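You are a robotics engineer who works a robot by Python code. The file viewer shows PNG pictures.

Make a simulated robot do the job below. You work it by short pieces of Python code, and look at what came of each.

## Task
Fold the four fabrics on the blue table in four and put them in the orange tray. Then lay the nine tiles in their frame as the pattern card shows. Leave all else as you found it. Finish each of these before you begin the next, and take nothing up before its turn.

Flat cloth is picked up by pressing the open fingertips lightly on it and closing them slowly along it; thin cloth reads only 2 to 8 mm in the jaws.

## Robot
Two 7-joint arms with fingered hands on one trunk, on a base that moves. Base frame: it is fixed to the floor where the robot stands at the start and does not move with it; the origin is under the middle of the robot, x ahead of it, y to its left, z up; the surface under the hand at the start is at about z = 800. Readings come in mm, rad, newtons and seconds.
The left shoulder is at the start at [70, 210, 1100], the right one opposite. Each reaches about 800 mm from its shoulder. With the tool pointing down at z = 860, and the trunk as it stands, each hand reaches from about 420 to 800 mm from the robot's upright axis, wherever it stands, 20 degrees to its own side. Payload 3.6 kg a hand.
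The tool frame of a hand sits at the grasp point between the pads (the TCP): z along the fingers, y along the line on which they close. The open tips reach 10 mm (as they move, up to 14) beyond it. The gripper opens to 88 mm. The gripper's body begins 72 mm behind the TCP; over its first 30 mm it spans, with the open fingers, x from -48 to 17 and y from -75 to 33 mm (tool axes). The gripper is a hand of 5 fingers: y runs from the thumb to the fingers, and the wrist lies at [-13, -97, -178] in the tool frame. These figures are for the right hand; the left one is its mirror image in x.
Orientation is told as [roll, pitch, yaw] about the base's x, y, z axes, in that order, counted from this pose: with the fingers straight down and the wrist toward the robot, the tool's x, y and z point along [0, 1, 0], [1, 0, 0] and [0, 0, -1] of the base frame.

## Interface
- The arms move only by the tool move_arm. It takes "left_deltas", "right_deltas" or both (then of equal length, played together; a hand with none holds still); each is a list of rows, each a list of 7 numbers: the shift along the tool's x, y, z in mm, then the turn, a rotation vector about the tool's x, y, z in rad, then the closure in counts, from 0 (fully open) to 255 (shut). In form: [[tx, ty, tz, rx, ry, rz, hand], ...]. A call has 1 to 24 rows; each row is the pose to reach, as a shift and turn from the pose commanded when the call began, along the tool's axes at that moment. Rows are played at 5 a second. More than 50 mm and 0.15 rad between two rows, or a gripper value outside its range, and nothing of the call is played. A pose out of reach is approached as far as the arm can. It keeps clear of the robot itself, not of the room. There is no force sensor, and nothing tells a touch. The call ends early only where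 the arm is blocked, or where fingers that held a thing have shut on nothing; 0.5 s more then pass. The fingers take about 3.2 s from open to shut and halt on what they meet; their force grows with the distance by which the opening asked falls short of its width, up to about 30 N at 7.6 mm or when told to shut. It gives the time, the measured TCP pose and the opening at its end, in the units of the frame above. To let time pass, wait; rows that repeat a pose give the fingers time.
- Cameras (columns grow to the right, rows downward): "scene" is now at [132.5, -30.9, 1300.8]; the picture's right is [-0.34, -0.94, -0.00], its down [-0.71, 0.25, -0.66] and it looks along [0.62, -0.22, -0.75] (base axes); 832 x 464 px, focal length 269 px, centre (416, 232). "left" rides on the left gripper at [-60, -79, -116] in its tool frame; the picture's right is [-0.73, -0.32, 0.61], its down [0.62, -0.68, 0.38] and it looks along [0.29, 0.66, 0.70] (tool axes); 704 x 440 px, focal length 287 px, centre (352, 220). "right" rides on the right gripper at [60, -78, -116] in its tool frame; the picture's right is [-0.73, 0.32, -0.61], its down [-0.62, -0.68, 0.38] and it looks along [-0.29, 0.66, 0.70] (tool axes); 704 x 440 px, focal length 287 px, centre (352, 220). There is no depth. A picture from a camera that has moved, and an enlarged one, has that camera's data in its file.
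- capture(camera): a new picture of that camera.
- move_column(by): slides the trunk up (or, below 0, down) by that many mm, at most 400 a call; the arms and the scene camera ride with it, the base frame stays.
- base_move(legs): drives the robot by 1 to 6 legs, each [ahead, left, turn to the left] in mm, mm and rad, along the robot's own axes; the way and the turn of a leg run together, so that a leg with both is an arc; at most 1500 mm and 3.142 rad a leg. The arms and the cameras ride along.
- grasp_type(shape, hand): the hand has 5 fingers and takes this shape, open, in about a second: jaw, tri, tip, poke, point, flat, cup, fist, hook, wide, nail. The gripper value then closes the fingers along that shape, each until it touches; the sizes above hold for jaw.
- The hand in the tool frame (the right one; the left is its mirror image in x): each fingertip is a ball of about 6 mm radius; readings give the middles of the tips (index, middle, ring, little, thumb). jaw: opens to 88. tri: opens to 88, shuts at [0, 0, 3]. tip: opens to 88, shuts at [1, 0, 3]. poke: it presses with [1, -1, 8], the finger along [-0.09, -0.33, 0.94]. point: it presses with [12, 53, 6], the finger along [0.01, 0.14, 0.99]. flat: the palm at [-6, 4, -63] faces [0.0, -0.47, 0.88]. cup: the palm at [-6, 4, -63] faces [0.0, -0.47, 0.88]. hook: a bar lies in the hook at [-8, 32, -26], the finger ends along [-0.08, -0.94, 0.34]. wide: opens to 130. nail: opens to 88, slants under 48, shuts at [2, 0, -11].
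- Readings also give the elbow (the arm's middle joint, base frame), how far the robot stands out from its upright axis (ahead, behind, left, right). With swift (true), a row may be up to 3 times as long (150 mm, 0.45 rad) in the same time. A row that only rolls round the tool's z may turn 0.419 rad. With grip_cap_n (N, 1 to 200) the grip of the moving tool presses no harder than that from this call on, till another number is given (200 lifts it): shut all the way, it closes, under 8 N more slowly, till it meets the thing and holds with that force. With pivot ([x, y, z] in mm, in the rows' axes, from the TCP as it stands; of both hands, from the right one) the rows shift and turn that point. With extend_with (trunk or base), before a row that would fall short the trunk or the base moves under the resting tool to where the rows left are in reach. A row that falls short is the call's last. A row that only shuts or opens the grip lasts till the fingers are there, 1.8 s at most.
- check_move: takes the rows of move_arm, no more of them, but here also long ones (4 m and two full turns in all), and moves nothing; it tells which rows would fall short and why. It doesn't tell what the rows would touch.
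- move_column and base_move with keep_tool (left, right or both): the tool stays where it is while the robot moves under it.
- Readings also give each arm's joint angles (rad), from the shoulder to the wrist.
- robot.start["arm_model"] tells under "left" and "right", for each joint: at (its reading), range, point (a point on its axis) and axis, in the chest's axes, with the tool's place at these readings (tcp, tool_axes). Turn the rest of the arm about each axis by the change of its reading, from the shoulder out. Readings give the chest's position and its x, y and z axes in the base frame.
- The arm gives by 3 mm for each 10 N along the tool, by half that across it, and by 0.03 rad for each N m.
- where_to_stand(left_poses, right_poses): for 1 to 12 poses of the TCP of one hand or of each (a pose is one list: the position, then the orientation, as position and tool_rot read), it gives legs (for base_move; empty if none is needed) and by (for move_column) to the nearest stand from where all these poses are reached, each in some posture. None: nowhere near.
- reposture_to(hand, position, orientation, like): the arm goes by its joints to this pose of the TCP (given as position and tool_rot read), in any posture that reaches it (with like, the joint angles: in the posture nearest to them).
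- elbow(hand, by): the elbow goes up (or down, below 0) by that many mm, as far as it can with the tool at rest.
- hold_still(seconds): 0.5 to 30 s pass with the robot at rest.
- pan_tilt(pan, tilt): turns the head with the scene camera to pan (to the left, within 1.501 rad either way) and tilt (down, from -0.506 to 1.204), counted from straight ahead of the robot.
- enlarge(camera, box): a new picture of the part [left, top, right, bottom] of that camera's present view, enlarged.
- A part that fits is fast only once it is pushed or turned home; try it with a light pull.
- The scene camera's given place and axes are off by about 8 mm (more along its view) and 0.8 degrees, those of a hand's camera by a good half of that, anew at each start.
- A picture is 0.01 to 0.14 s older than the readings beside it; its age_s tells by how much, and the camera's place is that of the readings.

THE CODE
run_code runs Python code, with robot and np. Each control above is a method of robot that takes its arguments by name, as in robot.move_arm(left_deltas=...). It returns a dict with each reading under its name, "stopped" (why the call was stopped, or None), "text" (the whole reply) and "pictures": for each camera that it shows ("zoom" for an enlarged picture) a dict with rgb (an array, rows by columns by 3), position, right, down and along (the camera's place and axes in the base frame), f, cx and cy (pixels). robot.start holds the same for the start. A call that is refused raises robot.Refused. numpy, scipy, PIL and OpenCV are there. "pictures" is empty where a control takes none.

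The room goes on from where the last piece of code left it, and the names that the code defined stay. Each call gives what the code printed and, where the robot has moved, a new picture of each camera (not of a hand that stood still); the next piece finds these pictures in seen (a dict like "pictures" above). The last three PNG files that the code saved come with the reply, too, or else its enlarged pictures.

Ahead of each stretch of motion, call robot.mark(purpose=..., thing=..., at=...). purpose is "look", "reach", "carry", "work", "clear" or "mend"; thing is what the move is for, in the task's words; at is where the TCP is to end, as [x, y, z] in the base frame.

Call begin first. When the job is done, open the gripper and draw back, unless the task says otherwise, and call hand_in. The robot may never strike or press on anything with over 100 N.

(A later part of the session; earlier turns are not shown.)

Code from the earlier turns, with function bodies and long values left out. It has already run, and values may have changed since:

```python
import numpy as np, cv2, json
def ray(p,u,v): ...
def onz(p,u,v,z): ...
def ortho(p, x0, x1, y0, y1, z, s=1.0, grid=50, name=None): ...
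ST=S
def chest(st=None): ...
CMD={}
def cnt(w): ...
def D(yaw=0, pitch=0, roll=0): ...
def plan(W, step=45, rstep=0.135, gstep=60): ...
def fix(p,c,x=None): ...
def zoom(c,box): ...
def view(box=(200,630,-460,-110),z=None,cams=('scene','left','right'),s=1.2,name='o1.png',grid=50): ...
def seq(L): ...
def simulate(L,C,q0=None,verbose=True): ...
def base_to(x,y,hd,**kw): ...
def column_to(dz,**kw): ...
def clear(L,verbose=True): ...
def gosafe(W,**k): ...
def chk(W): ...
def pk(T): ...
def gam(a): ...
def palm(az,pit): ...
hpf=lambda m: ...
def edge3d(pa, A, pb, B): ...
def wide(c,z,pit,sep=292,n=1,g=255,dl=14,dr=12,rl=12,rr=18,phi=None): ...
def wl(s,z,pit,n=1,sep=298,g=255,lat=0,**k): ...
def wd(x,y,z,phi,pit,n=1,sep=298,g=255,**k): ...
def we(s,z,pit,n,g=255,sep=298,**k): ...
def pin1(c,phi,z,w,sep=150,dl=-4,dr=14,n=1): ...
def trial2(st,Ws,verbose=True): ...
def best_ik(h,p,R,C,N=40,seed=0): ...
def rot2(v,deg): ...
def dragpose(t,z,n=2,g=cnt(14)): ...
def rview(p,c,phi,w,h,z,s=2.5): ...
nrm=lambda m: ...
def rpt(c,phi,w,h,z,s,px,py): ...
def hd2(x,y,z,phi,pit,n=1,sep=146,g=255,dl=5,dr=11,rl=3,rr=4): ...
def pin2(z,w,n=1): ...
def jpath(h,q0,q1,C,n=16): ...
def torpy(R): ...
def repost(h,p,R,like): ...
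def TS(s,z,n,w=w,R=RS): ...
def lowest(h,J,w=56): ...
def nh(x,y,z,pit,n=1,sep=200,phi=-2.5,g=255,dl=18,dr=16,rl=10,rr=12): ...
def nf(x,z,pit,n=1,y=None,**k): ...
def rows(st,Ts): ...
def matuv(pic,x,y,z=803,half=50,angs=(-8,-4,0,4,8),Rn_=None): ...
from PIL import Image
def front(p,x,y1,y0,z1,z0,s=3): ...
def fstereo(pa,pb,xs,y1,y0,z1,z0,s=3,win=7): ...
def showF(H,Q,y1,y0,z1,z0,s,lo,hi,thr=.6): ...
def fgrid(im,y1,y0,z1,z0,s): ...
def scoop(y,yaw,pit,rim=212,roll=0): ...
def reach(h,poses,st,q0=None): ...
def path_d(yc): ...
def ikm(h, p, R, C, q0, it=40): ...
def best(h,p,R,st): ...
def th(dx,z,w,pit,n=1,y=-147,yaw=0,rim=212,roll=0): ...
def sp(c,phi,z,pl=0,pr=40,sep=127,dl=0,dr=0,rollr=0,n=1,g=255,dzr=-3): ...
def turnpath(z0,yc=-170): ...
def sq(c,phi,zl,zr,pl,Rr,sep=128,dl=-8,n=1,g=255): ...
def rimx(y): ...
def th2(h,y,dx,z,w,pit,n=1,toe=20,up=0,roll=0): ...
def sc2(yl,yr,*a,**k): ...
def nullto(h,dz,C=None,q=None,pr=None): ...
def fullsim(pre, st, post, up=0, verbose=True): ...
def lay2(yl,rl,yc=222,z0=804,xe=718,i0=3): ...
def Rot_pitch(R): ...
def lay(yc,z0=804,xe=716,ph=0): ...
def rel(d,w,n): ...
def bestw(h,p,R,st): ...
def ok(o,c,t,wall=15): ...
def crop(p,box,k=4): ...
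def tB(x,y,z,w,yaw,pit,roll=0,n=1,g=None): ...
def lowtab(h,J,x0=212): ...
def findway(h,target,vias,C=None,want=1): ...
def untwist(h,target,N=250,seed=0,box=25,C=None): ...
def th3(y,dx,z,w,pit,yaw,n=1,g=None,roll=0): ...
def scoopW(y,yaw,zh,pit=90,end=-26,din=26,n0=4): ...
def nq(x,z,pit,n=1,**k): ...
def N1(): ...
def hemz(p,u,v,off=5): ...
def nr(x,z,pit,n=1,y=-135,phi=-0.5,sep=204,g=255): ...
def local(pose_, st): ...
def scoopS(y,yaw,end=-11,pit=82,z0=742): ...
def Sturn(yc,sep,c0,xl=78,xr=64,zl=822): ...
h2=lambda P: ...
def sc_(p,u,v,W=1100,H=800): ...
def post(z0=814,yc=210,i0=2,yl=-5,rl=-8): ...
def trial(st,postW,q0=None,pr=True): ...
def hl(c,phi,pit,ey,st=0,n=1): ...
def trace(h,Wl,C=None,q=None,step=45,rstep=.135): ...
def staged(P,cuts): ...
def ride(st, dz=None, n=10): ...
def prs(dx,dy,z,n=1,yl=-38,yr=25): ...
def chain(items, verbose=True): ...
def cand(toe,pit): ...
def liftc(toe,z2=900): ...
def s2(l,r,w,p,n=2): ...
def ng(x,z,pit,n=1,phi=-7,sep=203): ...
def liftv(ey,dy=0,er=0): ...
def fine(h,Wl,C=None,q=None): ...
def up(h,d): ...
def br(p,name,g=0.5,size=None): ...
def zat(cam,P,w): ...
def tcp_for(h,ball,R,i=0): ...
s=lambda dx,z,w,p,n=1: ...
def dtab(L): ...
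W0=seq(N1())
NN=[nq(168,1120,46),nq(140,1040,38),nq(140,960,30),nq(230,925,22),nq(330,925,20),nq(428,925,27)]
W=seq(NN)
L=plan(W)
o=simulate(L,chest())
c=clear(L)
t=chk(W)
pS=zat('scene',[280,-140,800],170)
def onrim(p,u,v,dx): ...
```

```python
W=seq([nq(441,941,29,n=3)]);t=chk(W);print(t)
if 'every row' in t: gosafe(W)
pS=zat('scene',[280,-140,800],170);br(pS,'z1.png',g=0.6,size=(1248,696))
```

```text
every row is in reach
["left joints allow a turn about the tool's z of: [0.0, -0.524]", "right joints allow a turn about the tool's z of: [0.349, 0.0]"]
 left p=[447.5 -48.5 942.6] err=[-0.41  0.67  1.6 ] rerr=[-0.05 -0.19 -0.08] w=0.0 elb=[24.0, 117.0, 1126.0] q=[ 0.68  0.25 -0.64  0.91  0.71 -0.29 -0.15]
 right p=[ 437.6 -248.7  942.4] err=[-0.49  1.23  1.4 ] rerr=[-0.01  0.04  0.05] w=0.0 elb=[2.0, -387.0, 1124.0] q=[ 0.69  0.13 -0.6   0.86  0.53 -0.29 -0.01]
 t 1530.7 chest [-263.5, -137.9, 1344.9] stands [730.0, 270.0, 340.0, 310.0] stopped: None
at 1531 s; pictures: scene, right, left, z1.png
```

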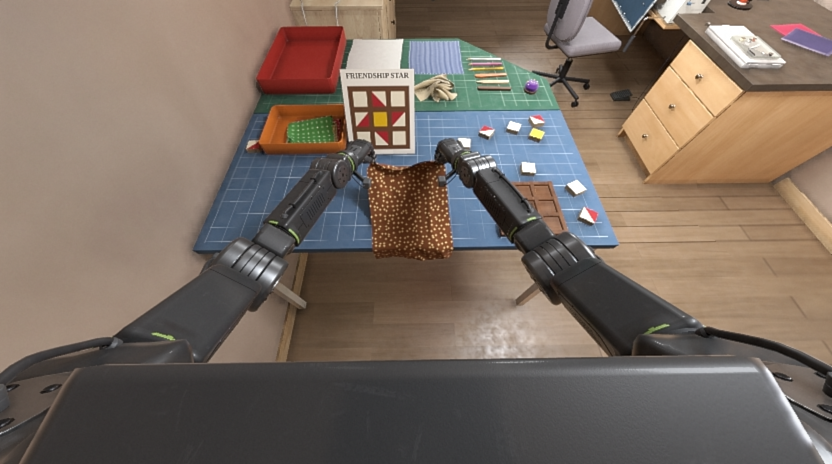

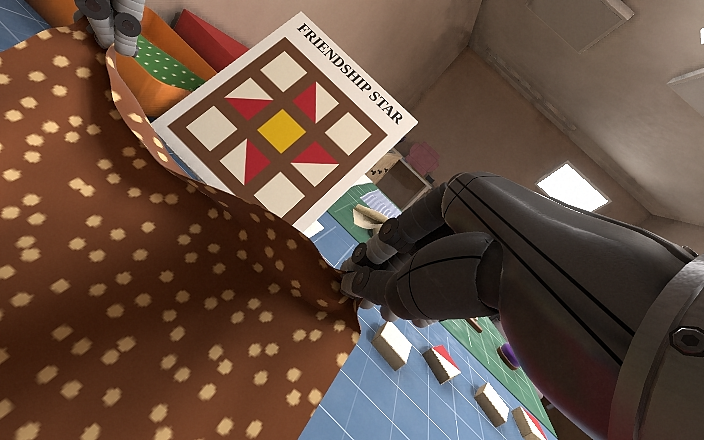

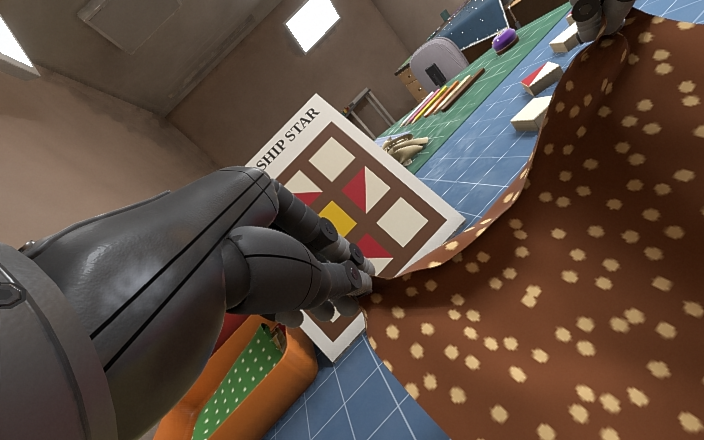

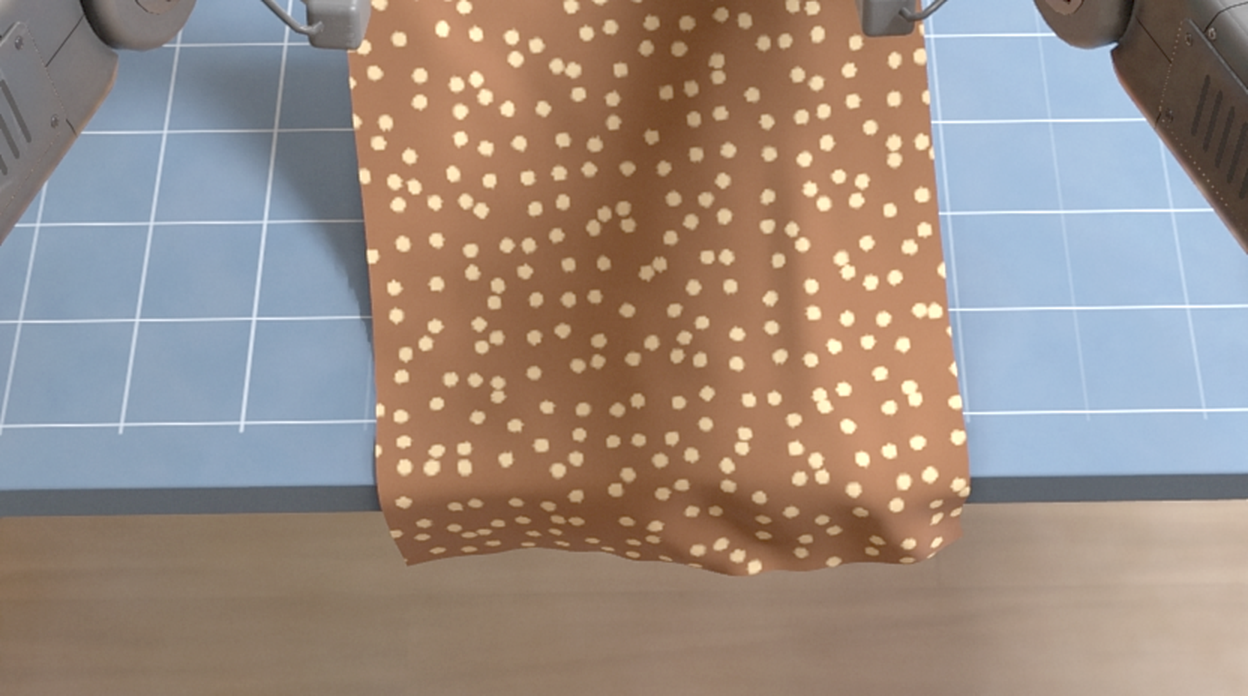

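```python
import linecache
keys=sorted([k for k in linecache.cache if k.startswith('code')],key=lambda k:int(k[4:]))
print(len(keys),keys[:3],keys[-3:])
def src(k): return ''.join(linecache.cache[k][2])
hit=[k for k in keys if 'nq(420,968' in src(k)];print(hit)
i=keys.index(hit[-2] if len(hit)>1 and hit[-1]==keys[-1] else hit[-1])
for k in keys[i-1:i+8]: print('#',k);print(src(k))
```

```text
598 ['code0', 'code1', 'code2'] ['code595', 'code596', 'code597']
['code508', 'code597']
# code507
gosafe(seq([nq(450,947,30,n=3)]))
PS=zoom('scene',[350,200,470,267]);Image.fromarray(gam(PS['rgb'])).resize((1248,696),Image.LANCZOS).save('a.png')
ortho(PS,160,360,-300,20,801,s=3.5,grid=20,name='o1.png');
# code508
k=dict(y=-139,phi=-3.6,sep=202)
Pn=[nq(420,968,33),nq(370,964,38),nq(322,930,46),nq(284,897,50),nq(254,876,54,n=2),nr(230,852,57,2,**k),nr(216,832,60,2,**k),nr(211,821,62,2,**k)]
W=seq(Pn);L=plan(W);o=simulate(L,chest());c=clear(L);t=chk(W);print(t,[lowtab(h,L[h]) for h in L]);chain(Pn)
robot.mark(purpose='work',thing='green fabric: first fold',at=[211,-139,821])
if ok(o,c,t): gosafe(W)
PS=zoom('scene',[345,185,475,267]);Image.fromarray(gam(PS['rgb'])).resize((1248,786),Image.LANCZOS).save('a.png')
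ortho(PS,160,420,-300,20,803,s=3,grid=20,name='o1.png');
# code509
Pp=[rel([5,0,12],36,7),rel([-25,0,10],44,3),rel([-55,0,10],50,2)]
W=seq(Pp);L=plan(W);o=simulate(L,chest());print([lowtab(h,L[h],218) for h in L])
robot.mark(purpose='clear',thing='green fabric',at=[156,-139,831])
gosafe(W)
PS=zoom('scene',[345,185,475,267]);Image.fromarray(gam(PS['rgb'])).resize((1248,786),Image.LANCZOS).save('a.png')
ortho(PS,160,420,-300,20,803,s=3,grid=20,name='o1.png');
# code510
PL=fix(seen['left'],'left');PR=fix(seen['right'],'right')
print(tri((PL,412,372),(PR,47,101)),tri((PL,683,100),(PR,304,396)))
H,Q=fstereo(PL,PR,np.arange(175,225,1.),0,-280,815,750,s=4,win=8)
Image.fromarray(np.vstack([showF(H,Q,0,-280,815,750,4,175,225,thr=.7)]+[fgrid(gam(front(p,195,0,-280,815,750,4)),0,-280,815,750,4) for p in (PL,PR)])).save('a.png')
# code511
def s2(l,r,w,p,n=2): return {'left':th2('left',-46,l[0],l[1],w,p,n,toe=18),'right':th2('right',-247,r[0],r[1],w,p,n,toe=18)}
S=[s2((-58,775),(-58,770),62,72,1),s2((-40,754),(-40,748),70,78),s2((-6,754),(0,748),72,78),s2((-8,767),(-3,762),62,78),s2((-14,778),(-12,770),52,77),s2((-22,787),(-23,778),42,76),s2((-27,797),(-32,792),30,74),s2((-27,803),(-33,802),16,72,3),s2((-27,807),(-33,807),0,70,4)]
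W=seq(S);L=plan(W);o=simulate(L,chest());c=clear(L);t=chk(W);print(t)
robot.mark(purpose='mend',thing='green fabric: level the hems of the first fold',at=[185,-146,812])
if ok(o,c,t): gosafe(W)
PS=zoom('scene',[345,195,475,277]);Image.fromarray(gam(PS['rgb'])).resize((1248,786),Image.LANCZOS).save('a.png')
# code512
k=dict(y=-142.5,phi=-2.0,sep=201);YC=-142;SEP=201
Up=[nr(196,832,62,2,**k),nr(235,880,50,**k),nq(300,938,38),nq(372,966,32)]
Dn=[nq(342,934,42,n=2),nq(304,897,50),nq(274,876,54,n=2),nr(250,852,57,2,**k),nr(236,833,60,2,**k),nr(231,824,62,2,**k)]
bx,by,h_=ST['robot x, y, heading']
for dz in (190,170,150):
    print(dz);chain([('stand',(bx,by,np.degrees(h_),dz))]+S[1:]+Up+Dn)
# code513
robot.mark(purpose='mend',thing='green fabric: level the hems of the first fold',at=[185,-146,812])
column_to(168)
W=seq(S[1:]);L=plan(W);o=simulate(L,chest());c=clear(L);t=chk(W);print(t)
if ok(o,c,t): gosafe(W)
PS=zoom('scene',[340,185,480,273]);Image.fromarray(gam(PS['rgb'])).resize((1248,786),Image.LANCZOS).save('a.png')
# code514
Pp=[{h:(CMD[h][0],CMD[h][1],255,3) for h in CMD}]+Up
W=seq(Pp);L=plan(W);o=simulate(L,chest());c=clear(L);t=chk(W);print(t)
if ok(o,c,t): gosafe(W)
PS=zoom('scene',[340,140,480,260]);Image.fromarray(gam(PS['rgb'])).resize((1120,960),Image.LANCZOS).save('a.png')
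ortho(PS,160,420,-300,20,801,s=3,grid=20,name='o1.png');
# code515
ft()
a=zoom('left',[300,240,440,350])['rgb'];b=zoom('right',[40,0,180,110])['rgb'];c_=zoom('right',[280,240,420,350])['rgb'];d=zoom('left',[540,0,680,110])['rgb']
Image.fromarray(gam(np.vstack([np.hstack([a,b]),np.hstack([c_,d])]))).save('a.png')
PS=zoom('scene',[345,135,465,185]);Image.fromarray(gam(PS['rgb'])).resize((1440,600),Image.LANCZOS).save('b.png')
at 1531 s; pictures: none, as the robot has not moved
```

```python
YC=-154
W=seq([nq(449,947,30,n=3)]);t=chk(W);print(t)
if 'every row' in t: gosafe(W)
pS=zat('scene',[260,-155,800],130);br(pS,'z1.png',g=0.6,size=(1248,696))
ortho(pS,160,380,-320,10,801,s=3,grid=20,name='o1.png');
```

```text
every row is in reach
["left joints allow a turn about the tool's z of: [0.0, -0.524]", "right joints allow a turn about the tool's z of: [0.524, 0.0]"]
 left p=[455.5 -65.3 948.7] err=[-0.41  0.27  1.7 ] rerr=[ 0.09 -0.21 -0.04] w=0.0 elb=[30.0, 102.0, 1129.0] q=[ 0.71  0.2  -0.62  0.86  0.67 -0.28 -0.14]
 right p=[ 446.2 -265.5  948.5] err=[0.11 0.83 1.5 ] rerr=[-0.09  0.03 -0.01] w=0.0 elb=[9.0, -399.0, 1132.0] q=[ 0.73  0.18 -0.67  0.83  0.64 -0.25 -0.05]
 t 1532.0 chest [-263.3, -138.2, 1344.9] stands [740.0, 270.0, 330.0, 320.0] stopped: None
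at 1532 s; pictures: scene, right, left, z1.png, o1.png
```

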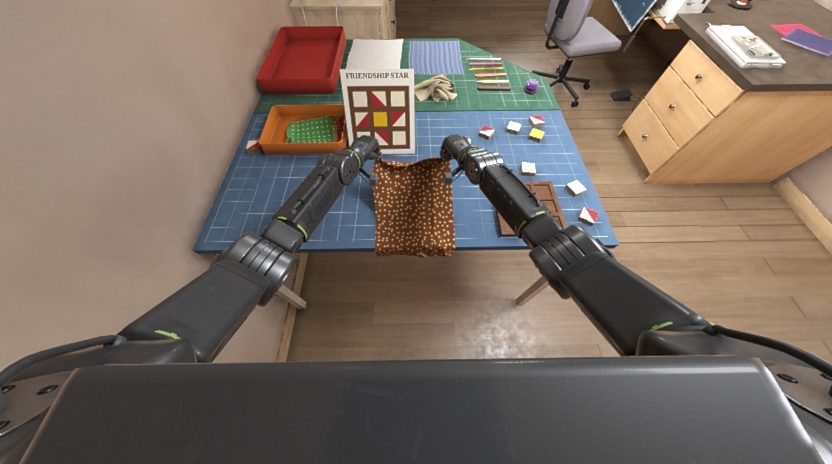

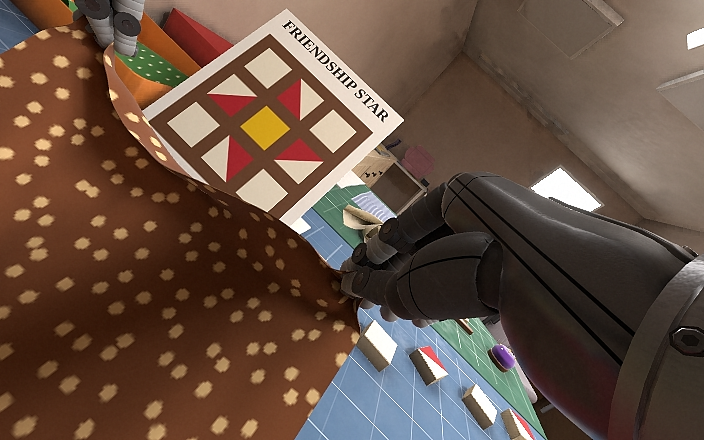

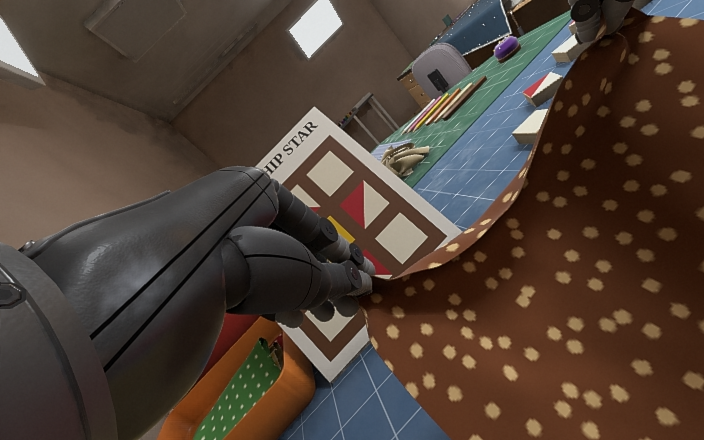

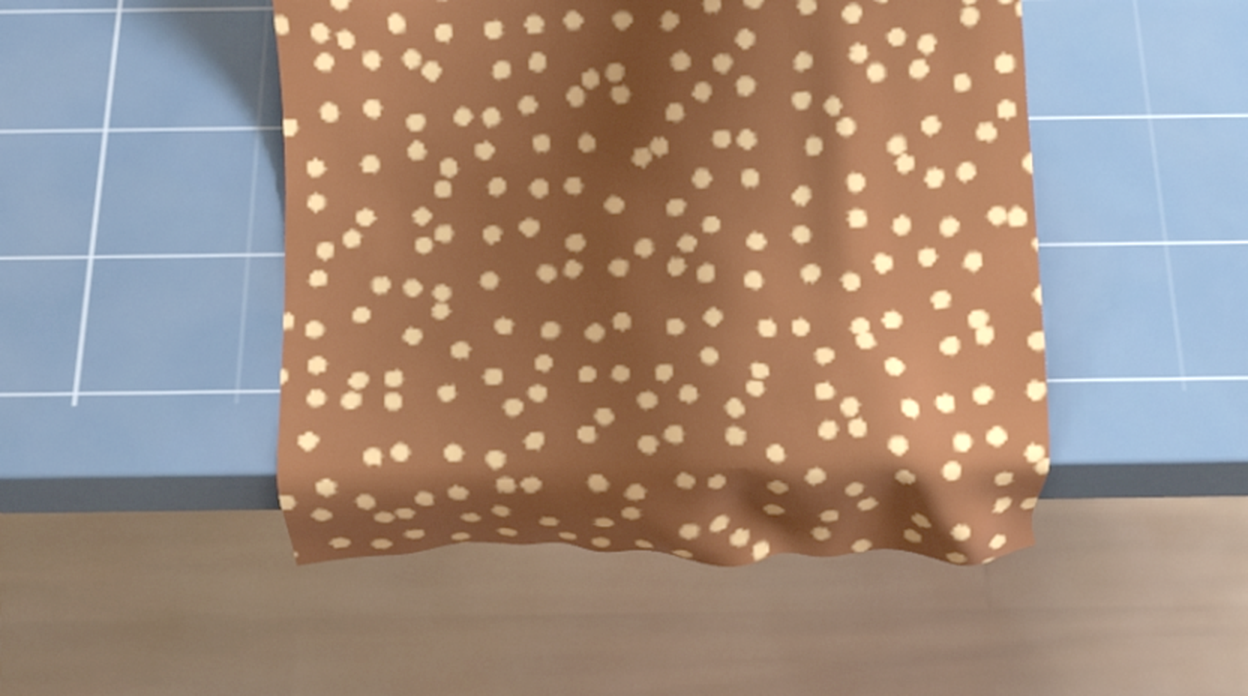

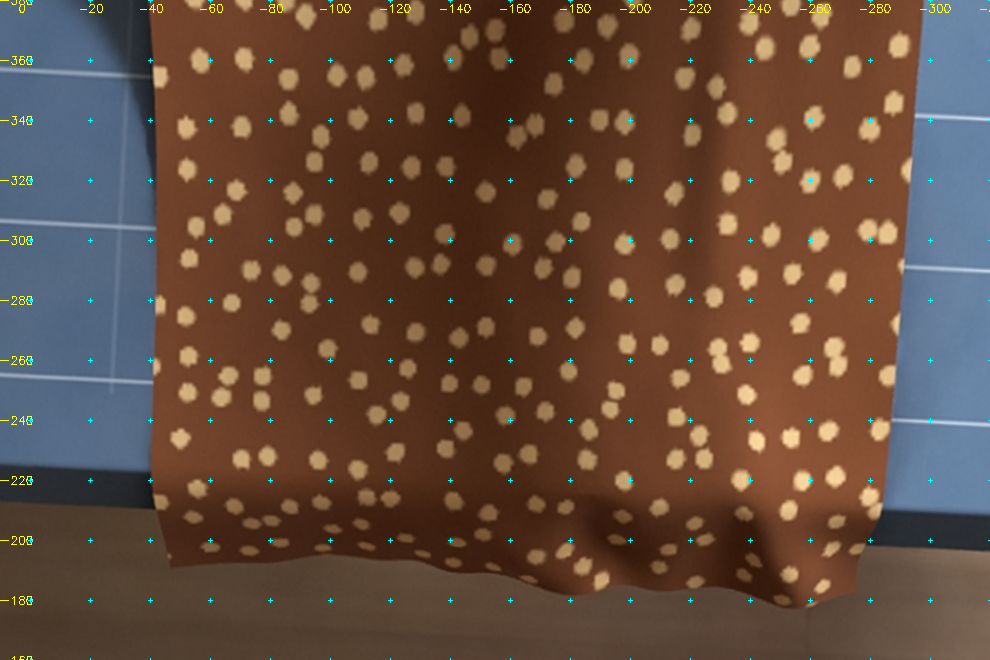

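```python
YC=-159
k=dict(y=-160,phi=-3.0,sep=202)
Pn=[nq(420,968,33),nq(370,964,38),nq(322,930,46),nq(284,897,50),nq(256,876,54,n=2),nr(233,852,57,2,**k),nr(220,833,60,2,**k),nr(215,823,62,2,**k)]
W=seq(Pn);L=plan(W);o=simulate(L,chest());c=clear(L);t=chk(W);print(t,dtab(L));chain(Pn)
robot.mark(purpose='work',thing='brown fabric: first fold',at=[215,-160,823])
if ok(o,c,t): gosafe(W)
pS=zat('scene',[280,-160,800],140);br(pS,'z1.png',g=0.6,size=(1248,696))
ortho(pS,160,400,-320,10,803,s=3,grid=20,name='o1.png');
```

```text
left err 0.0 margin 0.51 wall 318 q [-0.03  0.11 -0.36  0.96  0.07  0.77 -0.16] elbow end [-164.   91. 1038.]
right err 0.0 margin 0.51 wall 759 q [-0.02  0.1  -0.37  0.94  0.07  0.78 -0.1 ] elbow end [-185. -373. 1039.]
{'left': {'card': 229, 'tray': 248, 'wall': 421}, 'right': {'card': 252, 'tray': 409, 'wall': 719}, 'hands': 136}
every row is in reach {'left': [154, 152, 149, 132, 115, 98, 82, 71, 61, 49, 37, 27, 18, 13, 8], 'right': [154, 152, 149, 132, 115, 98, 82, 71, 61, 49, 37, 27, 18, 13, 8]}
left err 0 mg 0.51 min|q6| 0.02 q5 range 0.1 0.4 crossings 1 end [-0.   0.1 -0.4  1.   0.1  0.8 -0.2] wall 318 hands 136
right err 0 mg 0.51 min|q6| 0.04 q5 range 0.1 0.4 crossings 1 end [-0.   0.1 -0.4  0.9  0.1  0.8 -0.1] wall 813 hands 136
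["left joints allow a turn about the tool's z of: [4.014, -0.873]", "right joints allow a turn about the tool's z of: [0.698, -2.443]"]
 left p=[220.1 -58.6 823.2] err=[-0.19  0.54  0.2 ] rerr=[-0.21 -0.04  0.03] w=0.0 elb=[-165.0, 92.0, 1039.0] q=[-0.02  0.12 -0.38  0.96  0.1   0.78 -0.16]
 right p=[ 210.4 -259.5  823.7] err=[0.69 1.36 0.7 ] rerr=[-0.12 -0.11  0.09] w=0.0 elb=[-187.0, -372.0, 1038.0] q=[-0.01  0.1  -0.37  0.94  0.07  0.78 -0.11]
 t 1537.1 chest [-266.1, -138.0, 1344.9] stands [500.0, 270.0, 300.0, 300.0] stopped: None
at 1537 s; pictures: scene, right, left, z1.png, o1.png
```

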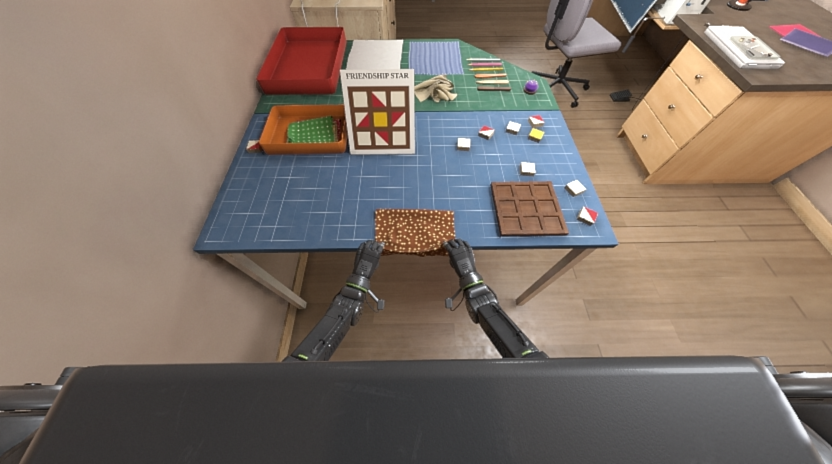

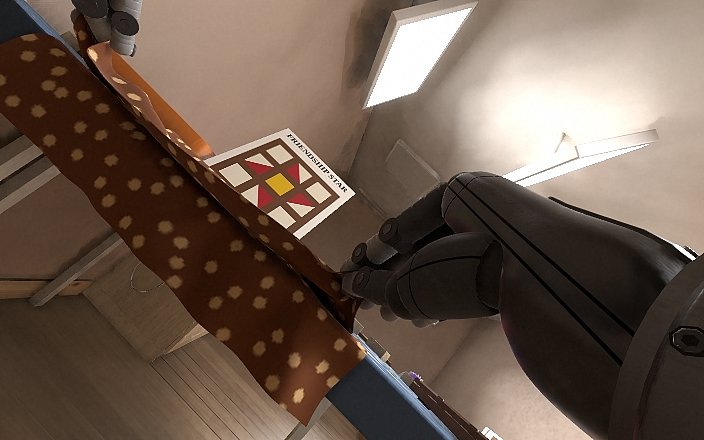

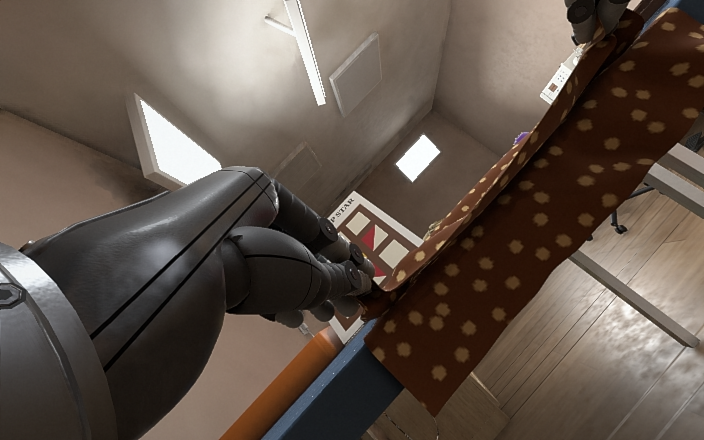

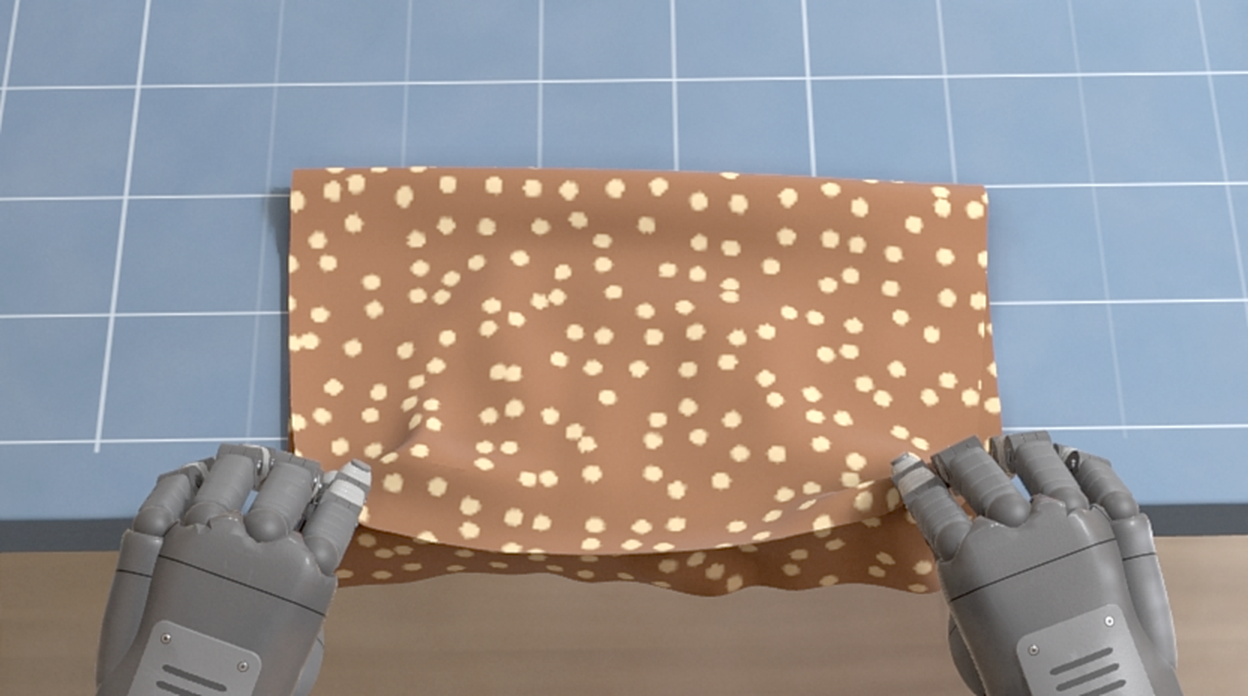

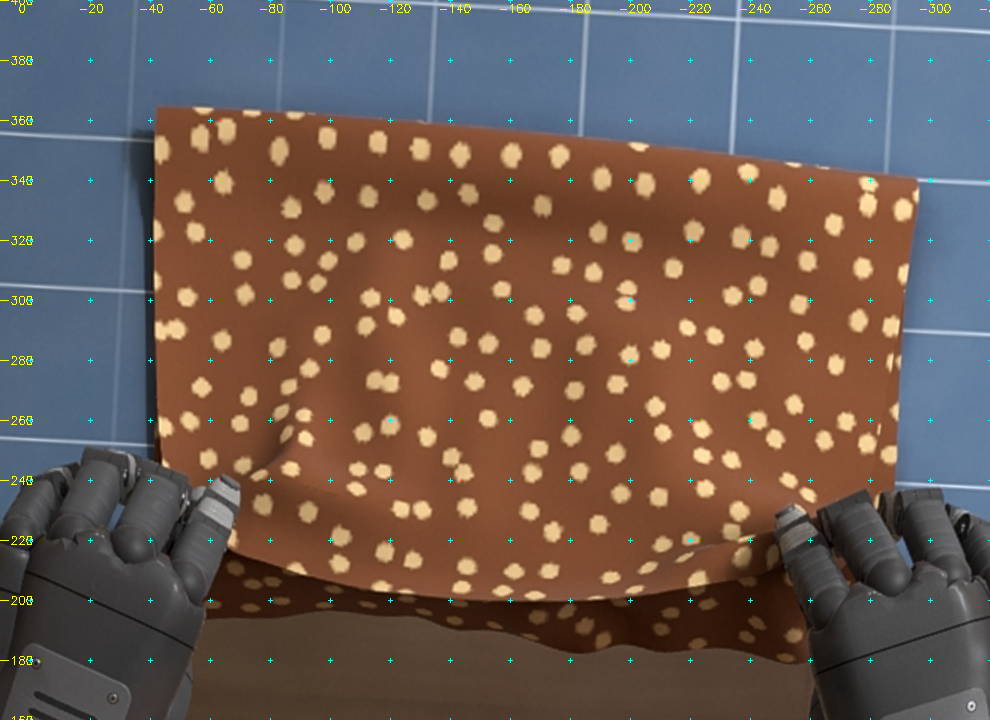

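```python
pL=fix(seen['left'],'left');pR=fix(seen['right'],'right')
for nm,p_,pts in [('L',pL,[(434,417),(365,342)]),('R',pR,[(305,425),(367,355)])]:
    for uv in pts: print(nm,uv,[onrim(p_,*uv,dx).tolist() for dx in (-15,-8,0)])
H,Q=fstereo(pL,pR,np.arange(175,235,1.),-20,-300,830,740,s=4,win=8)
Image.fromarray(np.vstack([showF(H,Q,-20,-300,830,740,4,175,235,thr=.7)]+[fgrid(gam(front(p,204,-20,-300,830,740,4)),-20,-300,830,740,4) for p in (pL,pR)])).save('a.png')
```

```text
L (434, 417) [[204.0, -44.0, 761.0], [211.0, -43.0, 759.0], [219.0, -42.0, 756.0]]
L (365, 342) [[204.0, -45.0, 800.0], [211.0, -43.0, 800.0], [219.0, -42.0, 799.0]]
R (305, 425) [[193.0, -279.0, 762.0], [200.0, -281.0, 760.0], [208.0, -284.0, 757.0]]
R (367, 355) [[193.0, -280.0, 800.0], [200.0, -282.0, 799.0], [208.0, -285.0, 799.0]]
at 1537 s; pictures: a.png
```

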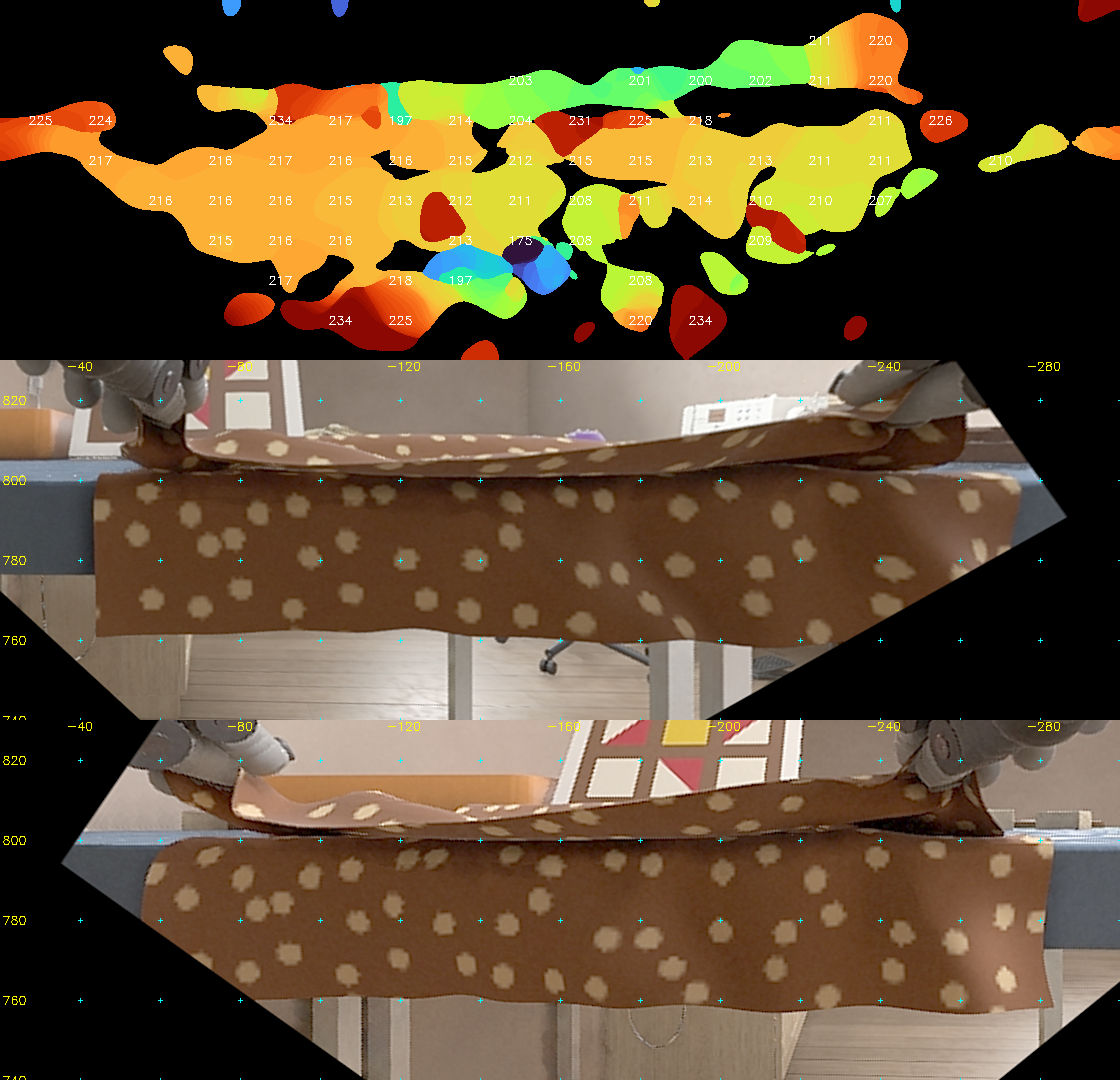

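```python
Pp=[rel([5,0,12],36,7),rel([-25,0,10],44,3),rel([-55,0,10],50,2)]
Pp[0]['right']=(Pp[0]['right'][0]+[5,0,0],)+Pp[0]['right'][1:]
W=seq(Pp);L=plan(W);o=simulate(L,chest());print(dtab(L))
robot.mark(purpose='clear',thing='brown fabric',at=[160,-160,833])
gosafe(W)
pS=zat('scene',[270,-160,800],140);br(pS,'z1.png',g=0.6,size=(1248,696))
pL=fix(robot.capture(camera='left')['pictures']['left'],'left');pR=fix(robot.capture(camera='right')['pictures']['right'],'right')
H,Q=fstereo(pL,pR,np.arange(175,235,1.),-20,-300,830,740,s=4,win=8)
Image.fromarray(np.vstack([showF(H,Q,-20,-300,830,740,4,175,235,thr=.7)]+[fgrid(gam(front(p,204,-20,-300,830,740,4)),-20,-300,830,740,4) for p in (pL,pR)])).save('a.png')
```

```text
left err 0.0 margin 0.52 wall 337 q [-0.21  0.14 -0.36  1.18  0.1   0.73 -0.21] elbow end [-222.  104. 1040.]
right err 0.0 margin 0.51 wall 759 q [-0.2   0.14 -0.36  1.17  0.08  0.75 -0.14] elbow end [-245. -382. 1041.]
{'left': [7, 7, 6, 6, 5, 5, 5, 8, 17, 26, 42, 57], 'right': [7, 7, 6, 6, 5, 5, 4, 7, 16, 27, 43, 58]}
["left joints allow a turn about the tool's z of: [3.84, -0.873]", "right joints allow a turn about the tool's z of: [0.873, -3.84]"]
 left p=[164.7 -58.4 834. ] err=[-0.59  0.74  1.  ] rerr=[-0.21 -0.04  0.03] w=49.7 elb=[-223.0, 104.0, 1041.0] q=[-0.21  0.14 -0.36  1.19  0.09  0.74 -0.21]
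 right p=[ 154.3 -259.6  834.1] err=[-0.41  1.26  1.1 ] rerr=[-0.13 -0.07  0.04] w=50.1 elb=[-247.0, -382.0, 1041.0] q=[-0.21  0.14 -0.35  1.18  0.07  0.74 -0.15]
 t 1540.3 chest [-267.1, -137.9, 1344.9] stands [460.0, 270.0, 310.0, 310.0] stopped: None
at 1540 s; pictures: scene, right, left, z1.png, a.png
```

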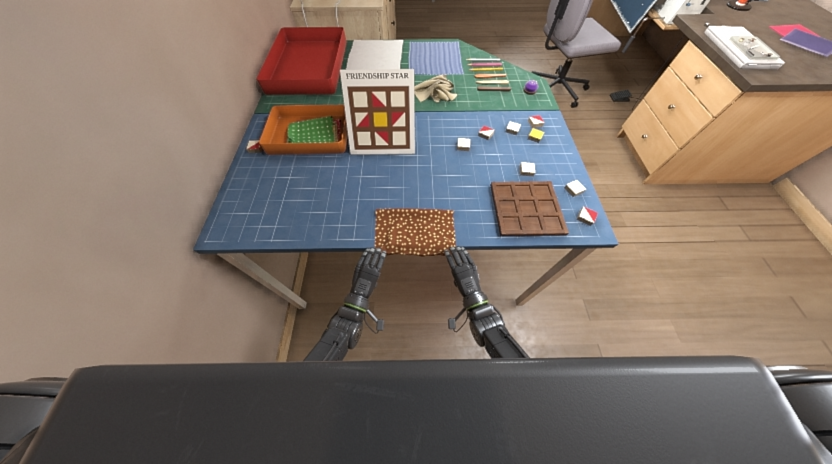

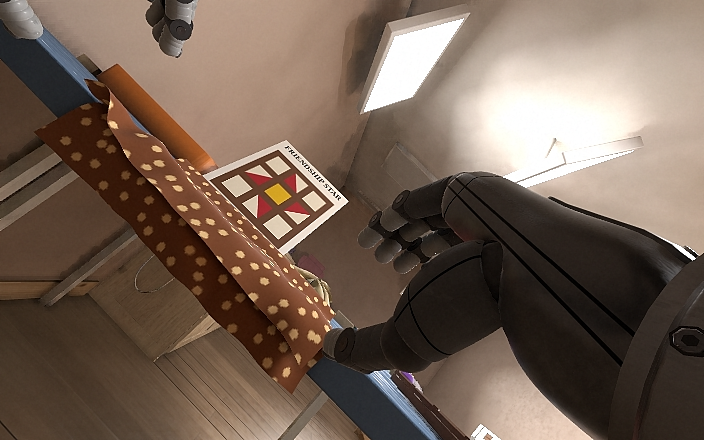

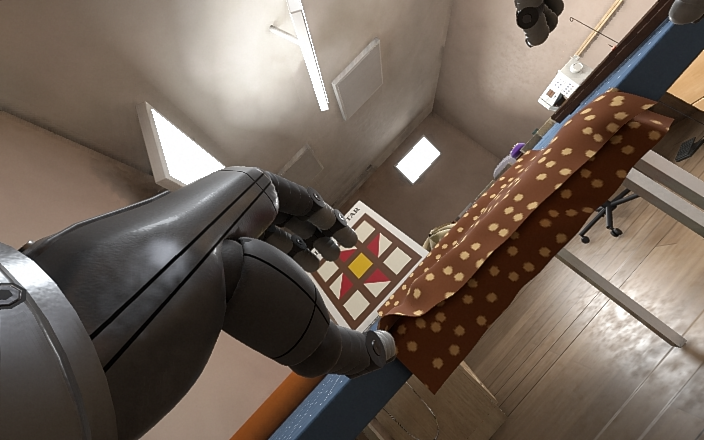

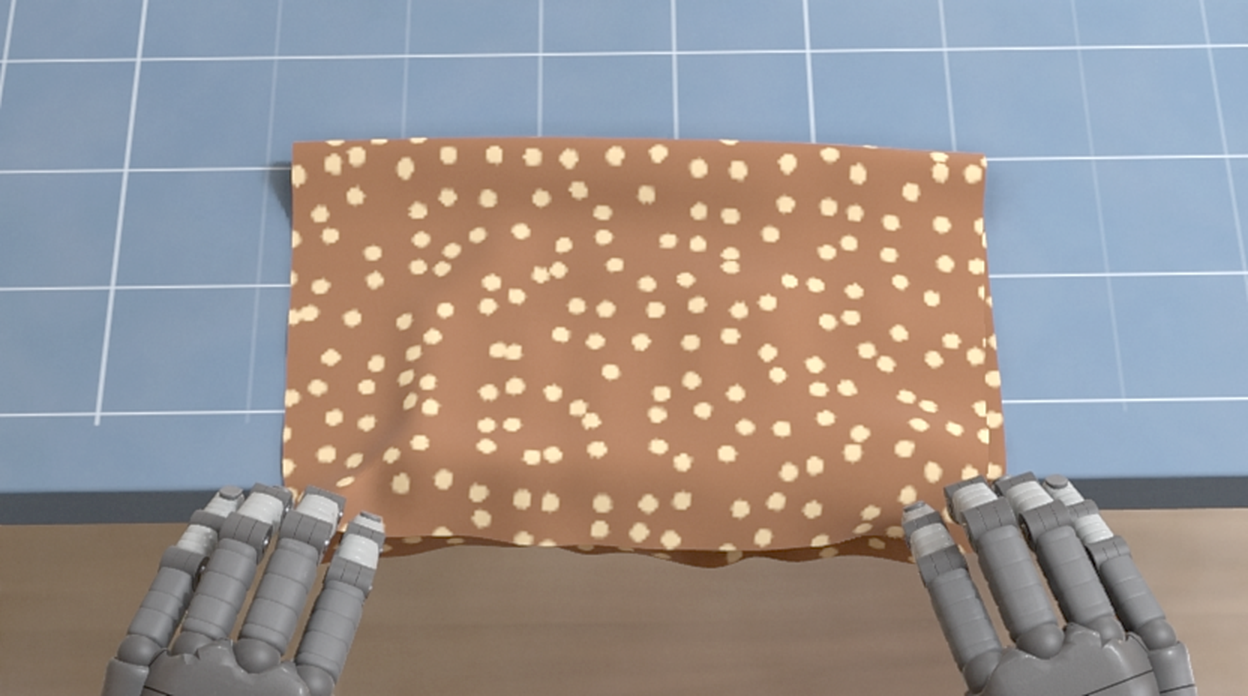

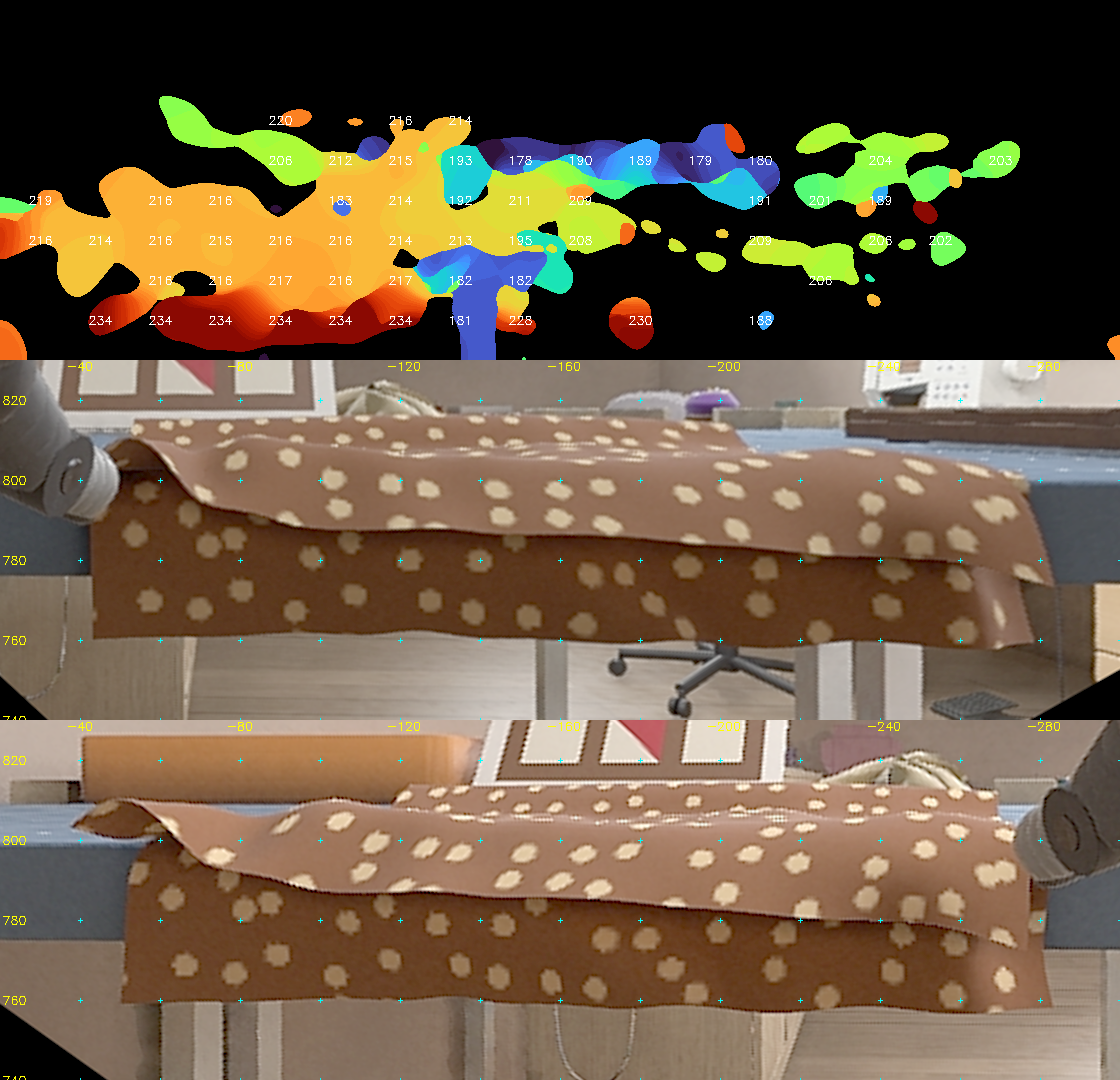

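```python
yc=-162;stS=(-235,yc+58,-3,60);g=cnt(50)
ys=-160;PIN=np.array([327,-164,808.])
Rpre=th3(ys,-50,742,76,83,-4)
Lpre=([300,-134,885],D(-75,5,-4),g)
pre=[{'left':([175,-52,900],D(-25,50,-6),g),'right':([145,-250,850],CMD['right'][1],g)},
     {'left':([205,-104,965],D(-45,28,-6),g),'right':local(Rpre,stS)},
     {'left':local(Lpre,stS),'right':local(Rpre,stS)}]
print(pre[2]['left'][0],pre[2]['right'][0])
Lhov=(PIN+[0,0,30],D(-93,0.3,-4),g);Lp=(PIN,D(-93,0.3,-4),g)
sc=scoopW(ys,-4,757,pit=88,end=-14,din=14,n0=2)
grip=[{'left':Lhov,'right':s_} for s_ in sc]+[{'left':Lp,'right':th3(ys,-14,804,0,75,-4,4,255)}]
c0=(PIN+[rimx(ys)-14,ys,808])/2;sep=np.linalg.norm((PIN-[rimx(ys)-14,ys,808])[:2]);print(c0,sep)
lift=[{'left':(PIN+[0,0,50],D(-93,0.3,-4),255),'right':th3(ys,-14,854,0,64,-4,1,255)}]
T=chain(pre+[('stand',stS)]+grip+lift+[('stand',(*stS[:3],160))]+Sturn(yc,sep,c0),2)
```

```text
[ 261.28 -166.91 1069.58] [ 127.11 -193.24  970.7 ]
[ 263.24 -162.    808.  ] 127.5916410653509
{'left': ([0.22, 0.28], [-226.0, 182.0, 1060.0]), 'right': ([0.07, 0.68], [-265.0, -380.0, 1044.0])}
{'left': ([0.55, -0.33], [-77.0, 257.0, 1127.0]), 'right': ([0.08, 1.08], [-291.0, -281.0, 1056.0])}
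{'left': ([1.59, -0.86], [84.0, 183.0, 1254.0]), 'right': ([0.08, 1.08], [-291.0, -281.0, 1056.0])}
{'left': ([1.79, -1.08], [140.0, 124.0, 1057.0]), 'right': ([0.07, 1.22], [-219.0, -249.0, 864.0])}
{'left': ([1.79, -1.08], [140.0, 124.0, 1057.0]), 'right': ([0.09, 1.2], [-176.0, -246.0, 861.0])}
{'left': ([1.79, -1.08], [140.0, 124.0, 1057.0]), 'right': ([0.09, 1.18], [-185.0, -246.0, 861.0])}
{'left': ([1.79, -1.08], [140.0, 124.0, 1057.0]), 'right': ([0.08, 1.15], [-192.0, -246.0, 861.0])}
{'left': ([1.79, -1.08], [140.0, 124.0, 1057.0]), 'right': ([0.08, 1.14], [-199.0, -246.0, 862.0])}
{'left': ([1.79, -1.08], [140.0, 124.0, 1057.0]), 'right': ([0.08, 1.07], [-215.0, -245.0, 864.0])}
{'left': ([1.79, -1.08], [140.0, 124.0, 1057.0]), 'right': ([0.08, 1.0], [-229.0, -244.0, 867.0])}
{'left': ([1.79, -1.08], [140.0, 124.0, 1057.0]), 'right': ([0.09, 0.9], [-241.0, -240.0, 870.0])}
{'left': ([1.79, -1.08], [140.0, 124.0, 1057.0]), 'right': ([0.09, 0.84], [-250.0, -238.0, 873.0])}
{'left': ([1.79, -1.06], [136.0, 114.0, 1043.0]), 'right': ([0.1, 0.76], [-258.0, -234.0, 877.0])}
{'left': ([1.79, -1.1], [143.0, 129.0, 1066.0]), 'right': ([0.09, 0.32], [-289.0, -198.0, 901.0])}
{'left': ([1.5, -0.84], [131.0, 196.0, 1171.0]), 'right': ([0.26, -0.2], [-300.0, -318.0, 981.0])}
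{'left': ([0.87, -0.89], [106.0, 247.0, 1163.0]), 'right': ([0.7, -0.22], [-223.0, -512.0, 1029.0])}
{'left': ([0.37, -1.38], [81.0, 247.0, 1113.0]), 'right': ([1.99, -0.41], [-102.0, -580.0, 1117.0])}
{'left': ([0.26, -1.38], [96.0, 229.0, 1121.0]), 'right': ([2.05, -0.18], [-108.0, -577.0, 1109.0])}
{'left': ([0.22, -1.31], [92.0, 224.0, 1111.0]), 'right': ([2.09, -0.04], [-96.0, -569.0, 1101.0])}
{'left': ([0.6, -1.07], [112.0, 206.0, 1133.0]), 'right': ([2.47, 0.0], [29.0, -534.0, 1177.0])}
{'left': ([1.13, -0.94], [132.0, 153.0, 1145.0]), 'right': ([2.48, -0.19], [44.0, -508.0, 1153.0])}
left err 0 mg 0.03 min|q6| 0.09 q5 range 0.1 1.8 crossings 1 end [ 1.2  0.3 -1.8  1.2  1.1 -0.9  0.9] wall 177 hands 78
right err 0 mg 0.06 min|q6| 0.00 q5 range 0.1 2.5 crossings 3 end [ 1.2  0.7 -2.   1.4  2.5 -0.2  0. ] wall 642 hands 78
at 1540 s; pictures: none, as the robot has not moved
```

```python
W=seq(pre[:2]);L=plan(W);o=simulate(L,chest());c=clear(L);t=chk(W);print(t,trace('left',W['left'])[:,4:6].round(2).T)
robot.mark(purpose='reach',thing='brown fabric: middles of hem and fold',at=[float(x) for x in PIN])
if ok(o,c,t) and gosafe(W) and ST['left_joint angles'][5]<0:
    W=seq(pre[2:]);L=plan(W);o=simulate(L,chest());c=clear(L);t=chk(W);print(t)
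    if ok(o,c,t) and gosafe(W):
        column_to(60);ride(stS);base_to(*stS[:3])
V=view((160,400,-320,0),z=804,s=1.7,name='o1.png')
```

```text
left err 0.0 margin 0.62 wall 180 q [ 0.37  0.75 -0.96  1.87  0.55 -0.33  0.29] elbow end [ -77.  257. 1127.]
right err 0.0 margin 0.22 wall 630 q [-0.38 -0.18 -0.31  1.38  0.08  1.08 -0.4 ] elbow end [-291. -281. 1056.]
{'left': {'card': 405, 'tray': 431, 'wall': 385}, 'right': {'card': 444, 'tray': 558, 'wall': 605}, 'hands': 92}
every row is in reach [[ 0.12  0.16  0.22  0.23  0.29  0.39  0.55]
 [ 0.56  0.41  0.28  0.09 -0.09 -0.23 -0.33]]
["left joints allow a turn about the tool's z of: [0.175, -1.222]", "right joints allow a turn about the tool's z of: [0.175, -4.014]"]
 left p=[ 204.6 -102.9  965.6] err=[-0.4  1.1  0.6] rerr=[-0.08  0.11 -0.01] w=49.9 elb=[-80.0, 257.0, 1127.0] q=[ 0.35  0.76 -0.95  1.88  0.55 -0.34  0.28]
 right p=[ 127.  -192.   970.9] err=[-0.11  1.24  0.2 ] rerr=[-0.11 -0.19  0.06] w=77.4 elb=[-283.0, -308.0, 1050.0] q=[-0.34 -0.09 -0.44  1.38  0.26  1.1  -0.53]
 t 1543.0 chest [-266.5, -136.9, 1345.4] stands [520.0, 270.0, 480.0, 270.0] stopped: None
left err 0.0 margin 0.54 wall 177 q [ 1.21  0.51 -1.4   1.52  1.57 -0.87 -0.37] elbow end [  84.  184. 1252.]
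right err 0.0 margin 0.32 wall 630 q [-0.34 -0.08 -0.44  1.38  0.27  1.1  -0.52] elbow end [-283. -307. 1050.]
{'left': {'card': 398, 'tray': 436, 'wall': 416}, 'right': {'card': 495, 'tray': 571, 'wall': 605}, 'hands': 90}
every row is in reach
["left joints allow a turn about the tool's z of: [1.047, -2.793]", "right joints allow a turn about the tool's z of: [0.175, -4.014]"]
 left p=[ 260.3 -165.9 1070. ] err=[-0.98  1.01  0.42] rerr=[-0.23  0.03 -0.02] w=49.9 elb=[76.9, 181.0, 1234.0] q=[ 1.13  0.51 -1.28  1.54  1.5  -0.94 -0.36]
 right p=[ 126.4 -191.5  971. ] err=[-0.71  1.74  0.3 ] rerr=[-0.11 -0.14  0.03] w=77.4 elb=[-284.0, -307.0, 1050.0] q=[-0.34 -0.09 -0.44  1.38  0.26  1.1  -0.53]
 t 1544.8 chest [-265.8, -136.7, 1345.5] stands [590.0, 270.0, 410.0, 270.0] stopped: None
chest [-265.8, -137.4, 1160.1] None
ride {'left': {'card': 280, 'tray': 345, 'wall': 455}, 'right': {'card': 434, 'tray': 507, 'wall': 568}, 'hands': 123} elbow-wall 218 [[299.0, -134.0, 886.0], [164.0, -159.0, 787.0]]
base [-231.3, -106.5, -0.057] stands [590.0, 270.0, 410.0, 270.0] None
at 1549 s; pictures: scene, right, left, o1.png
```

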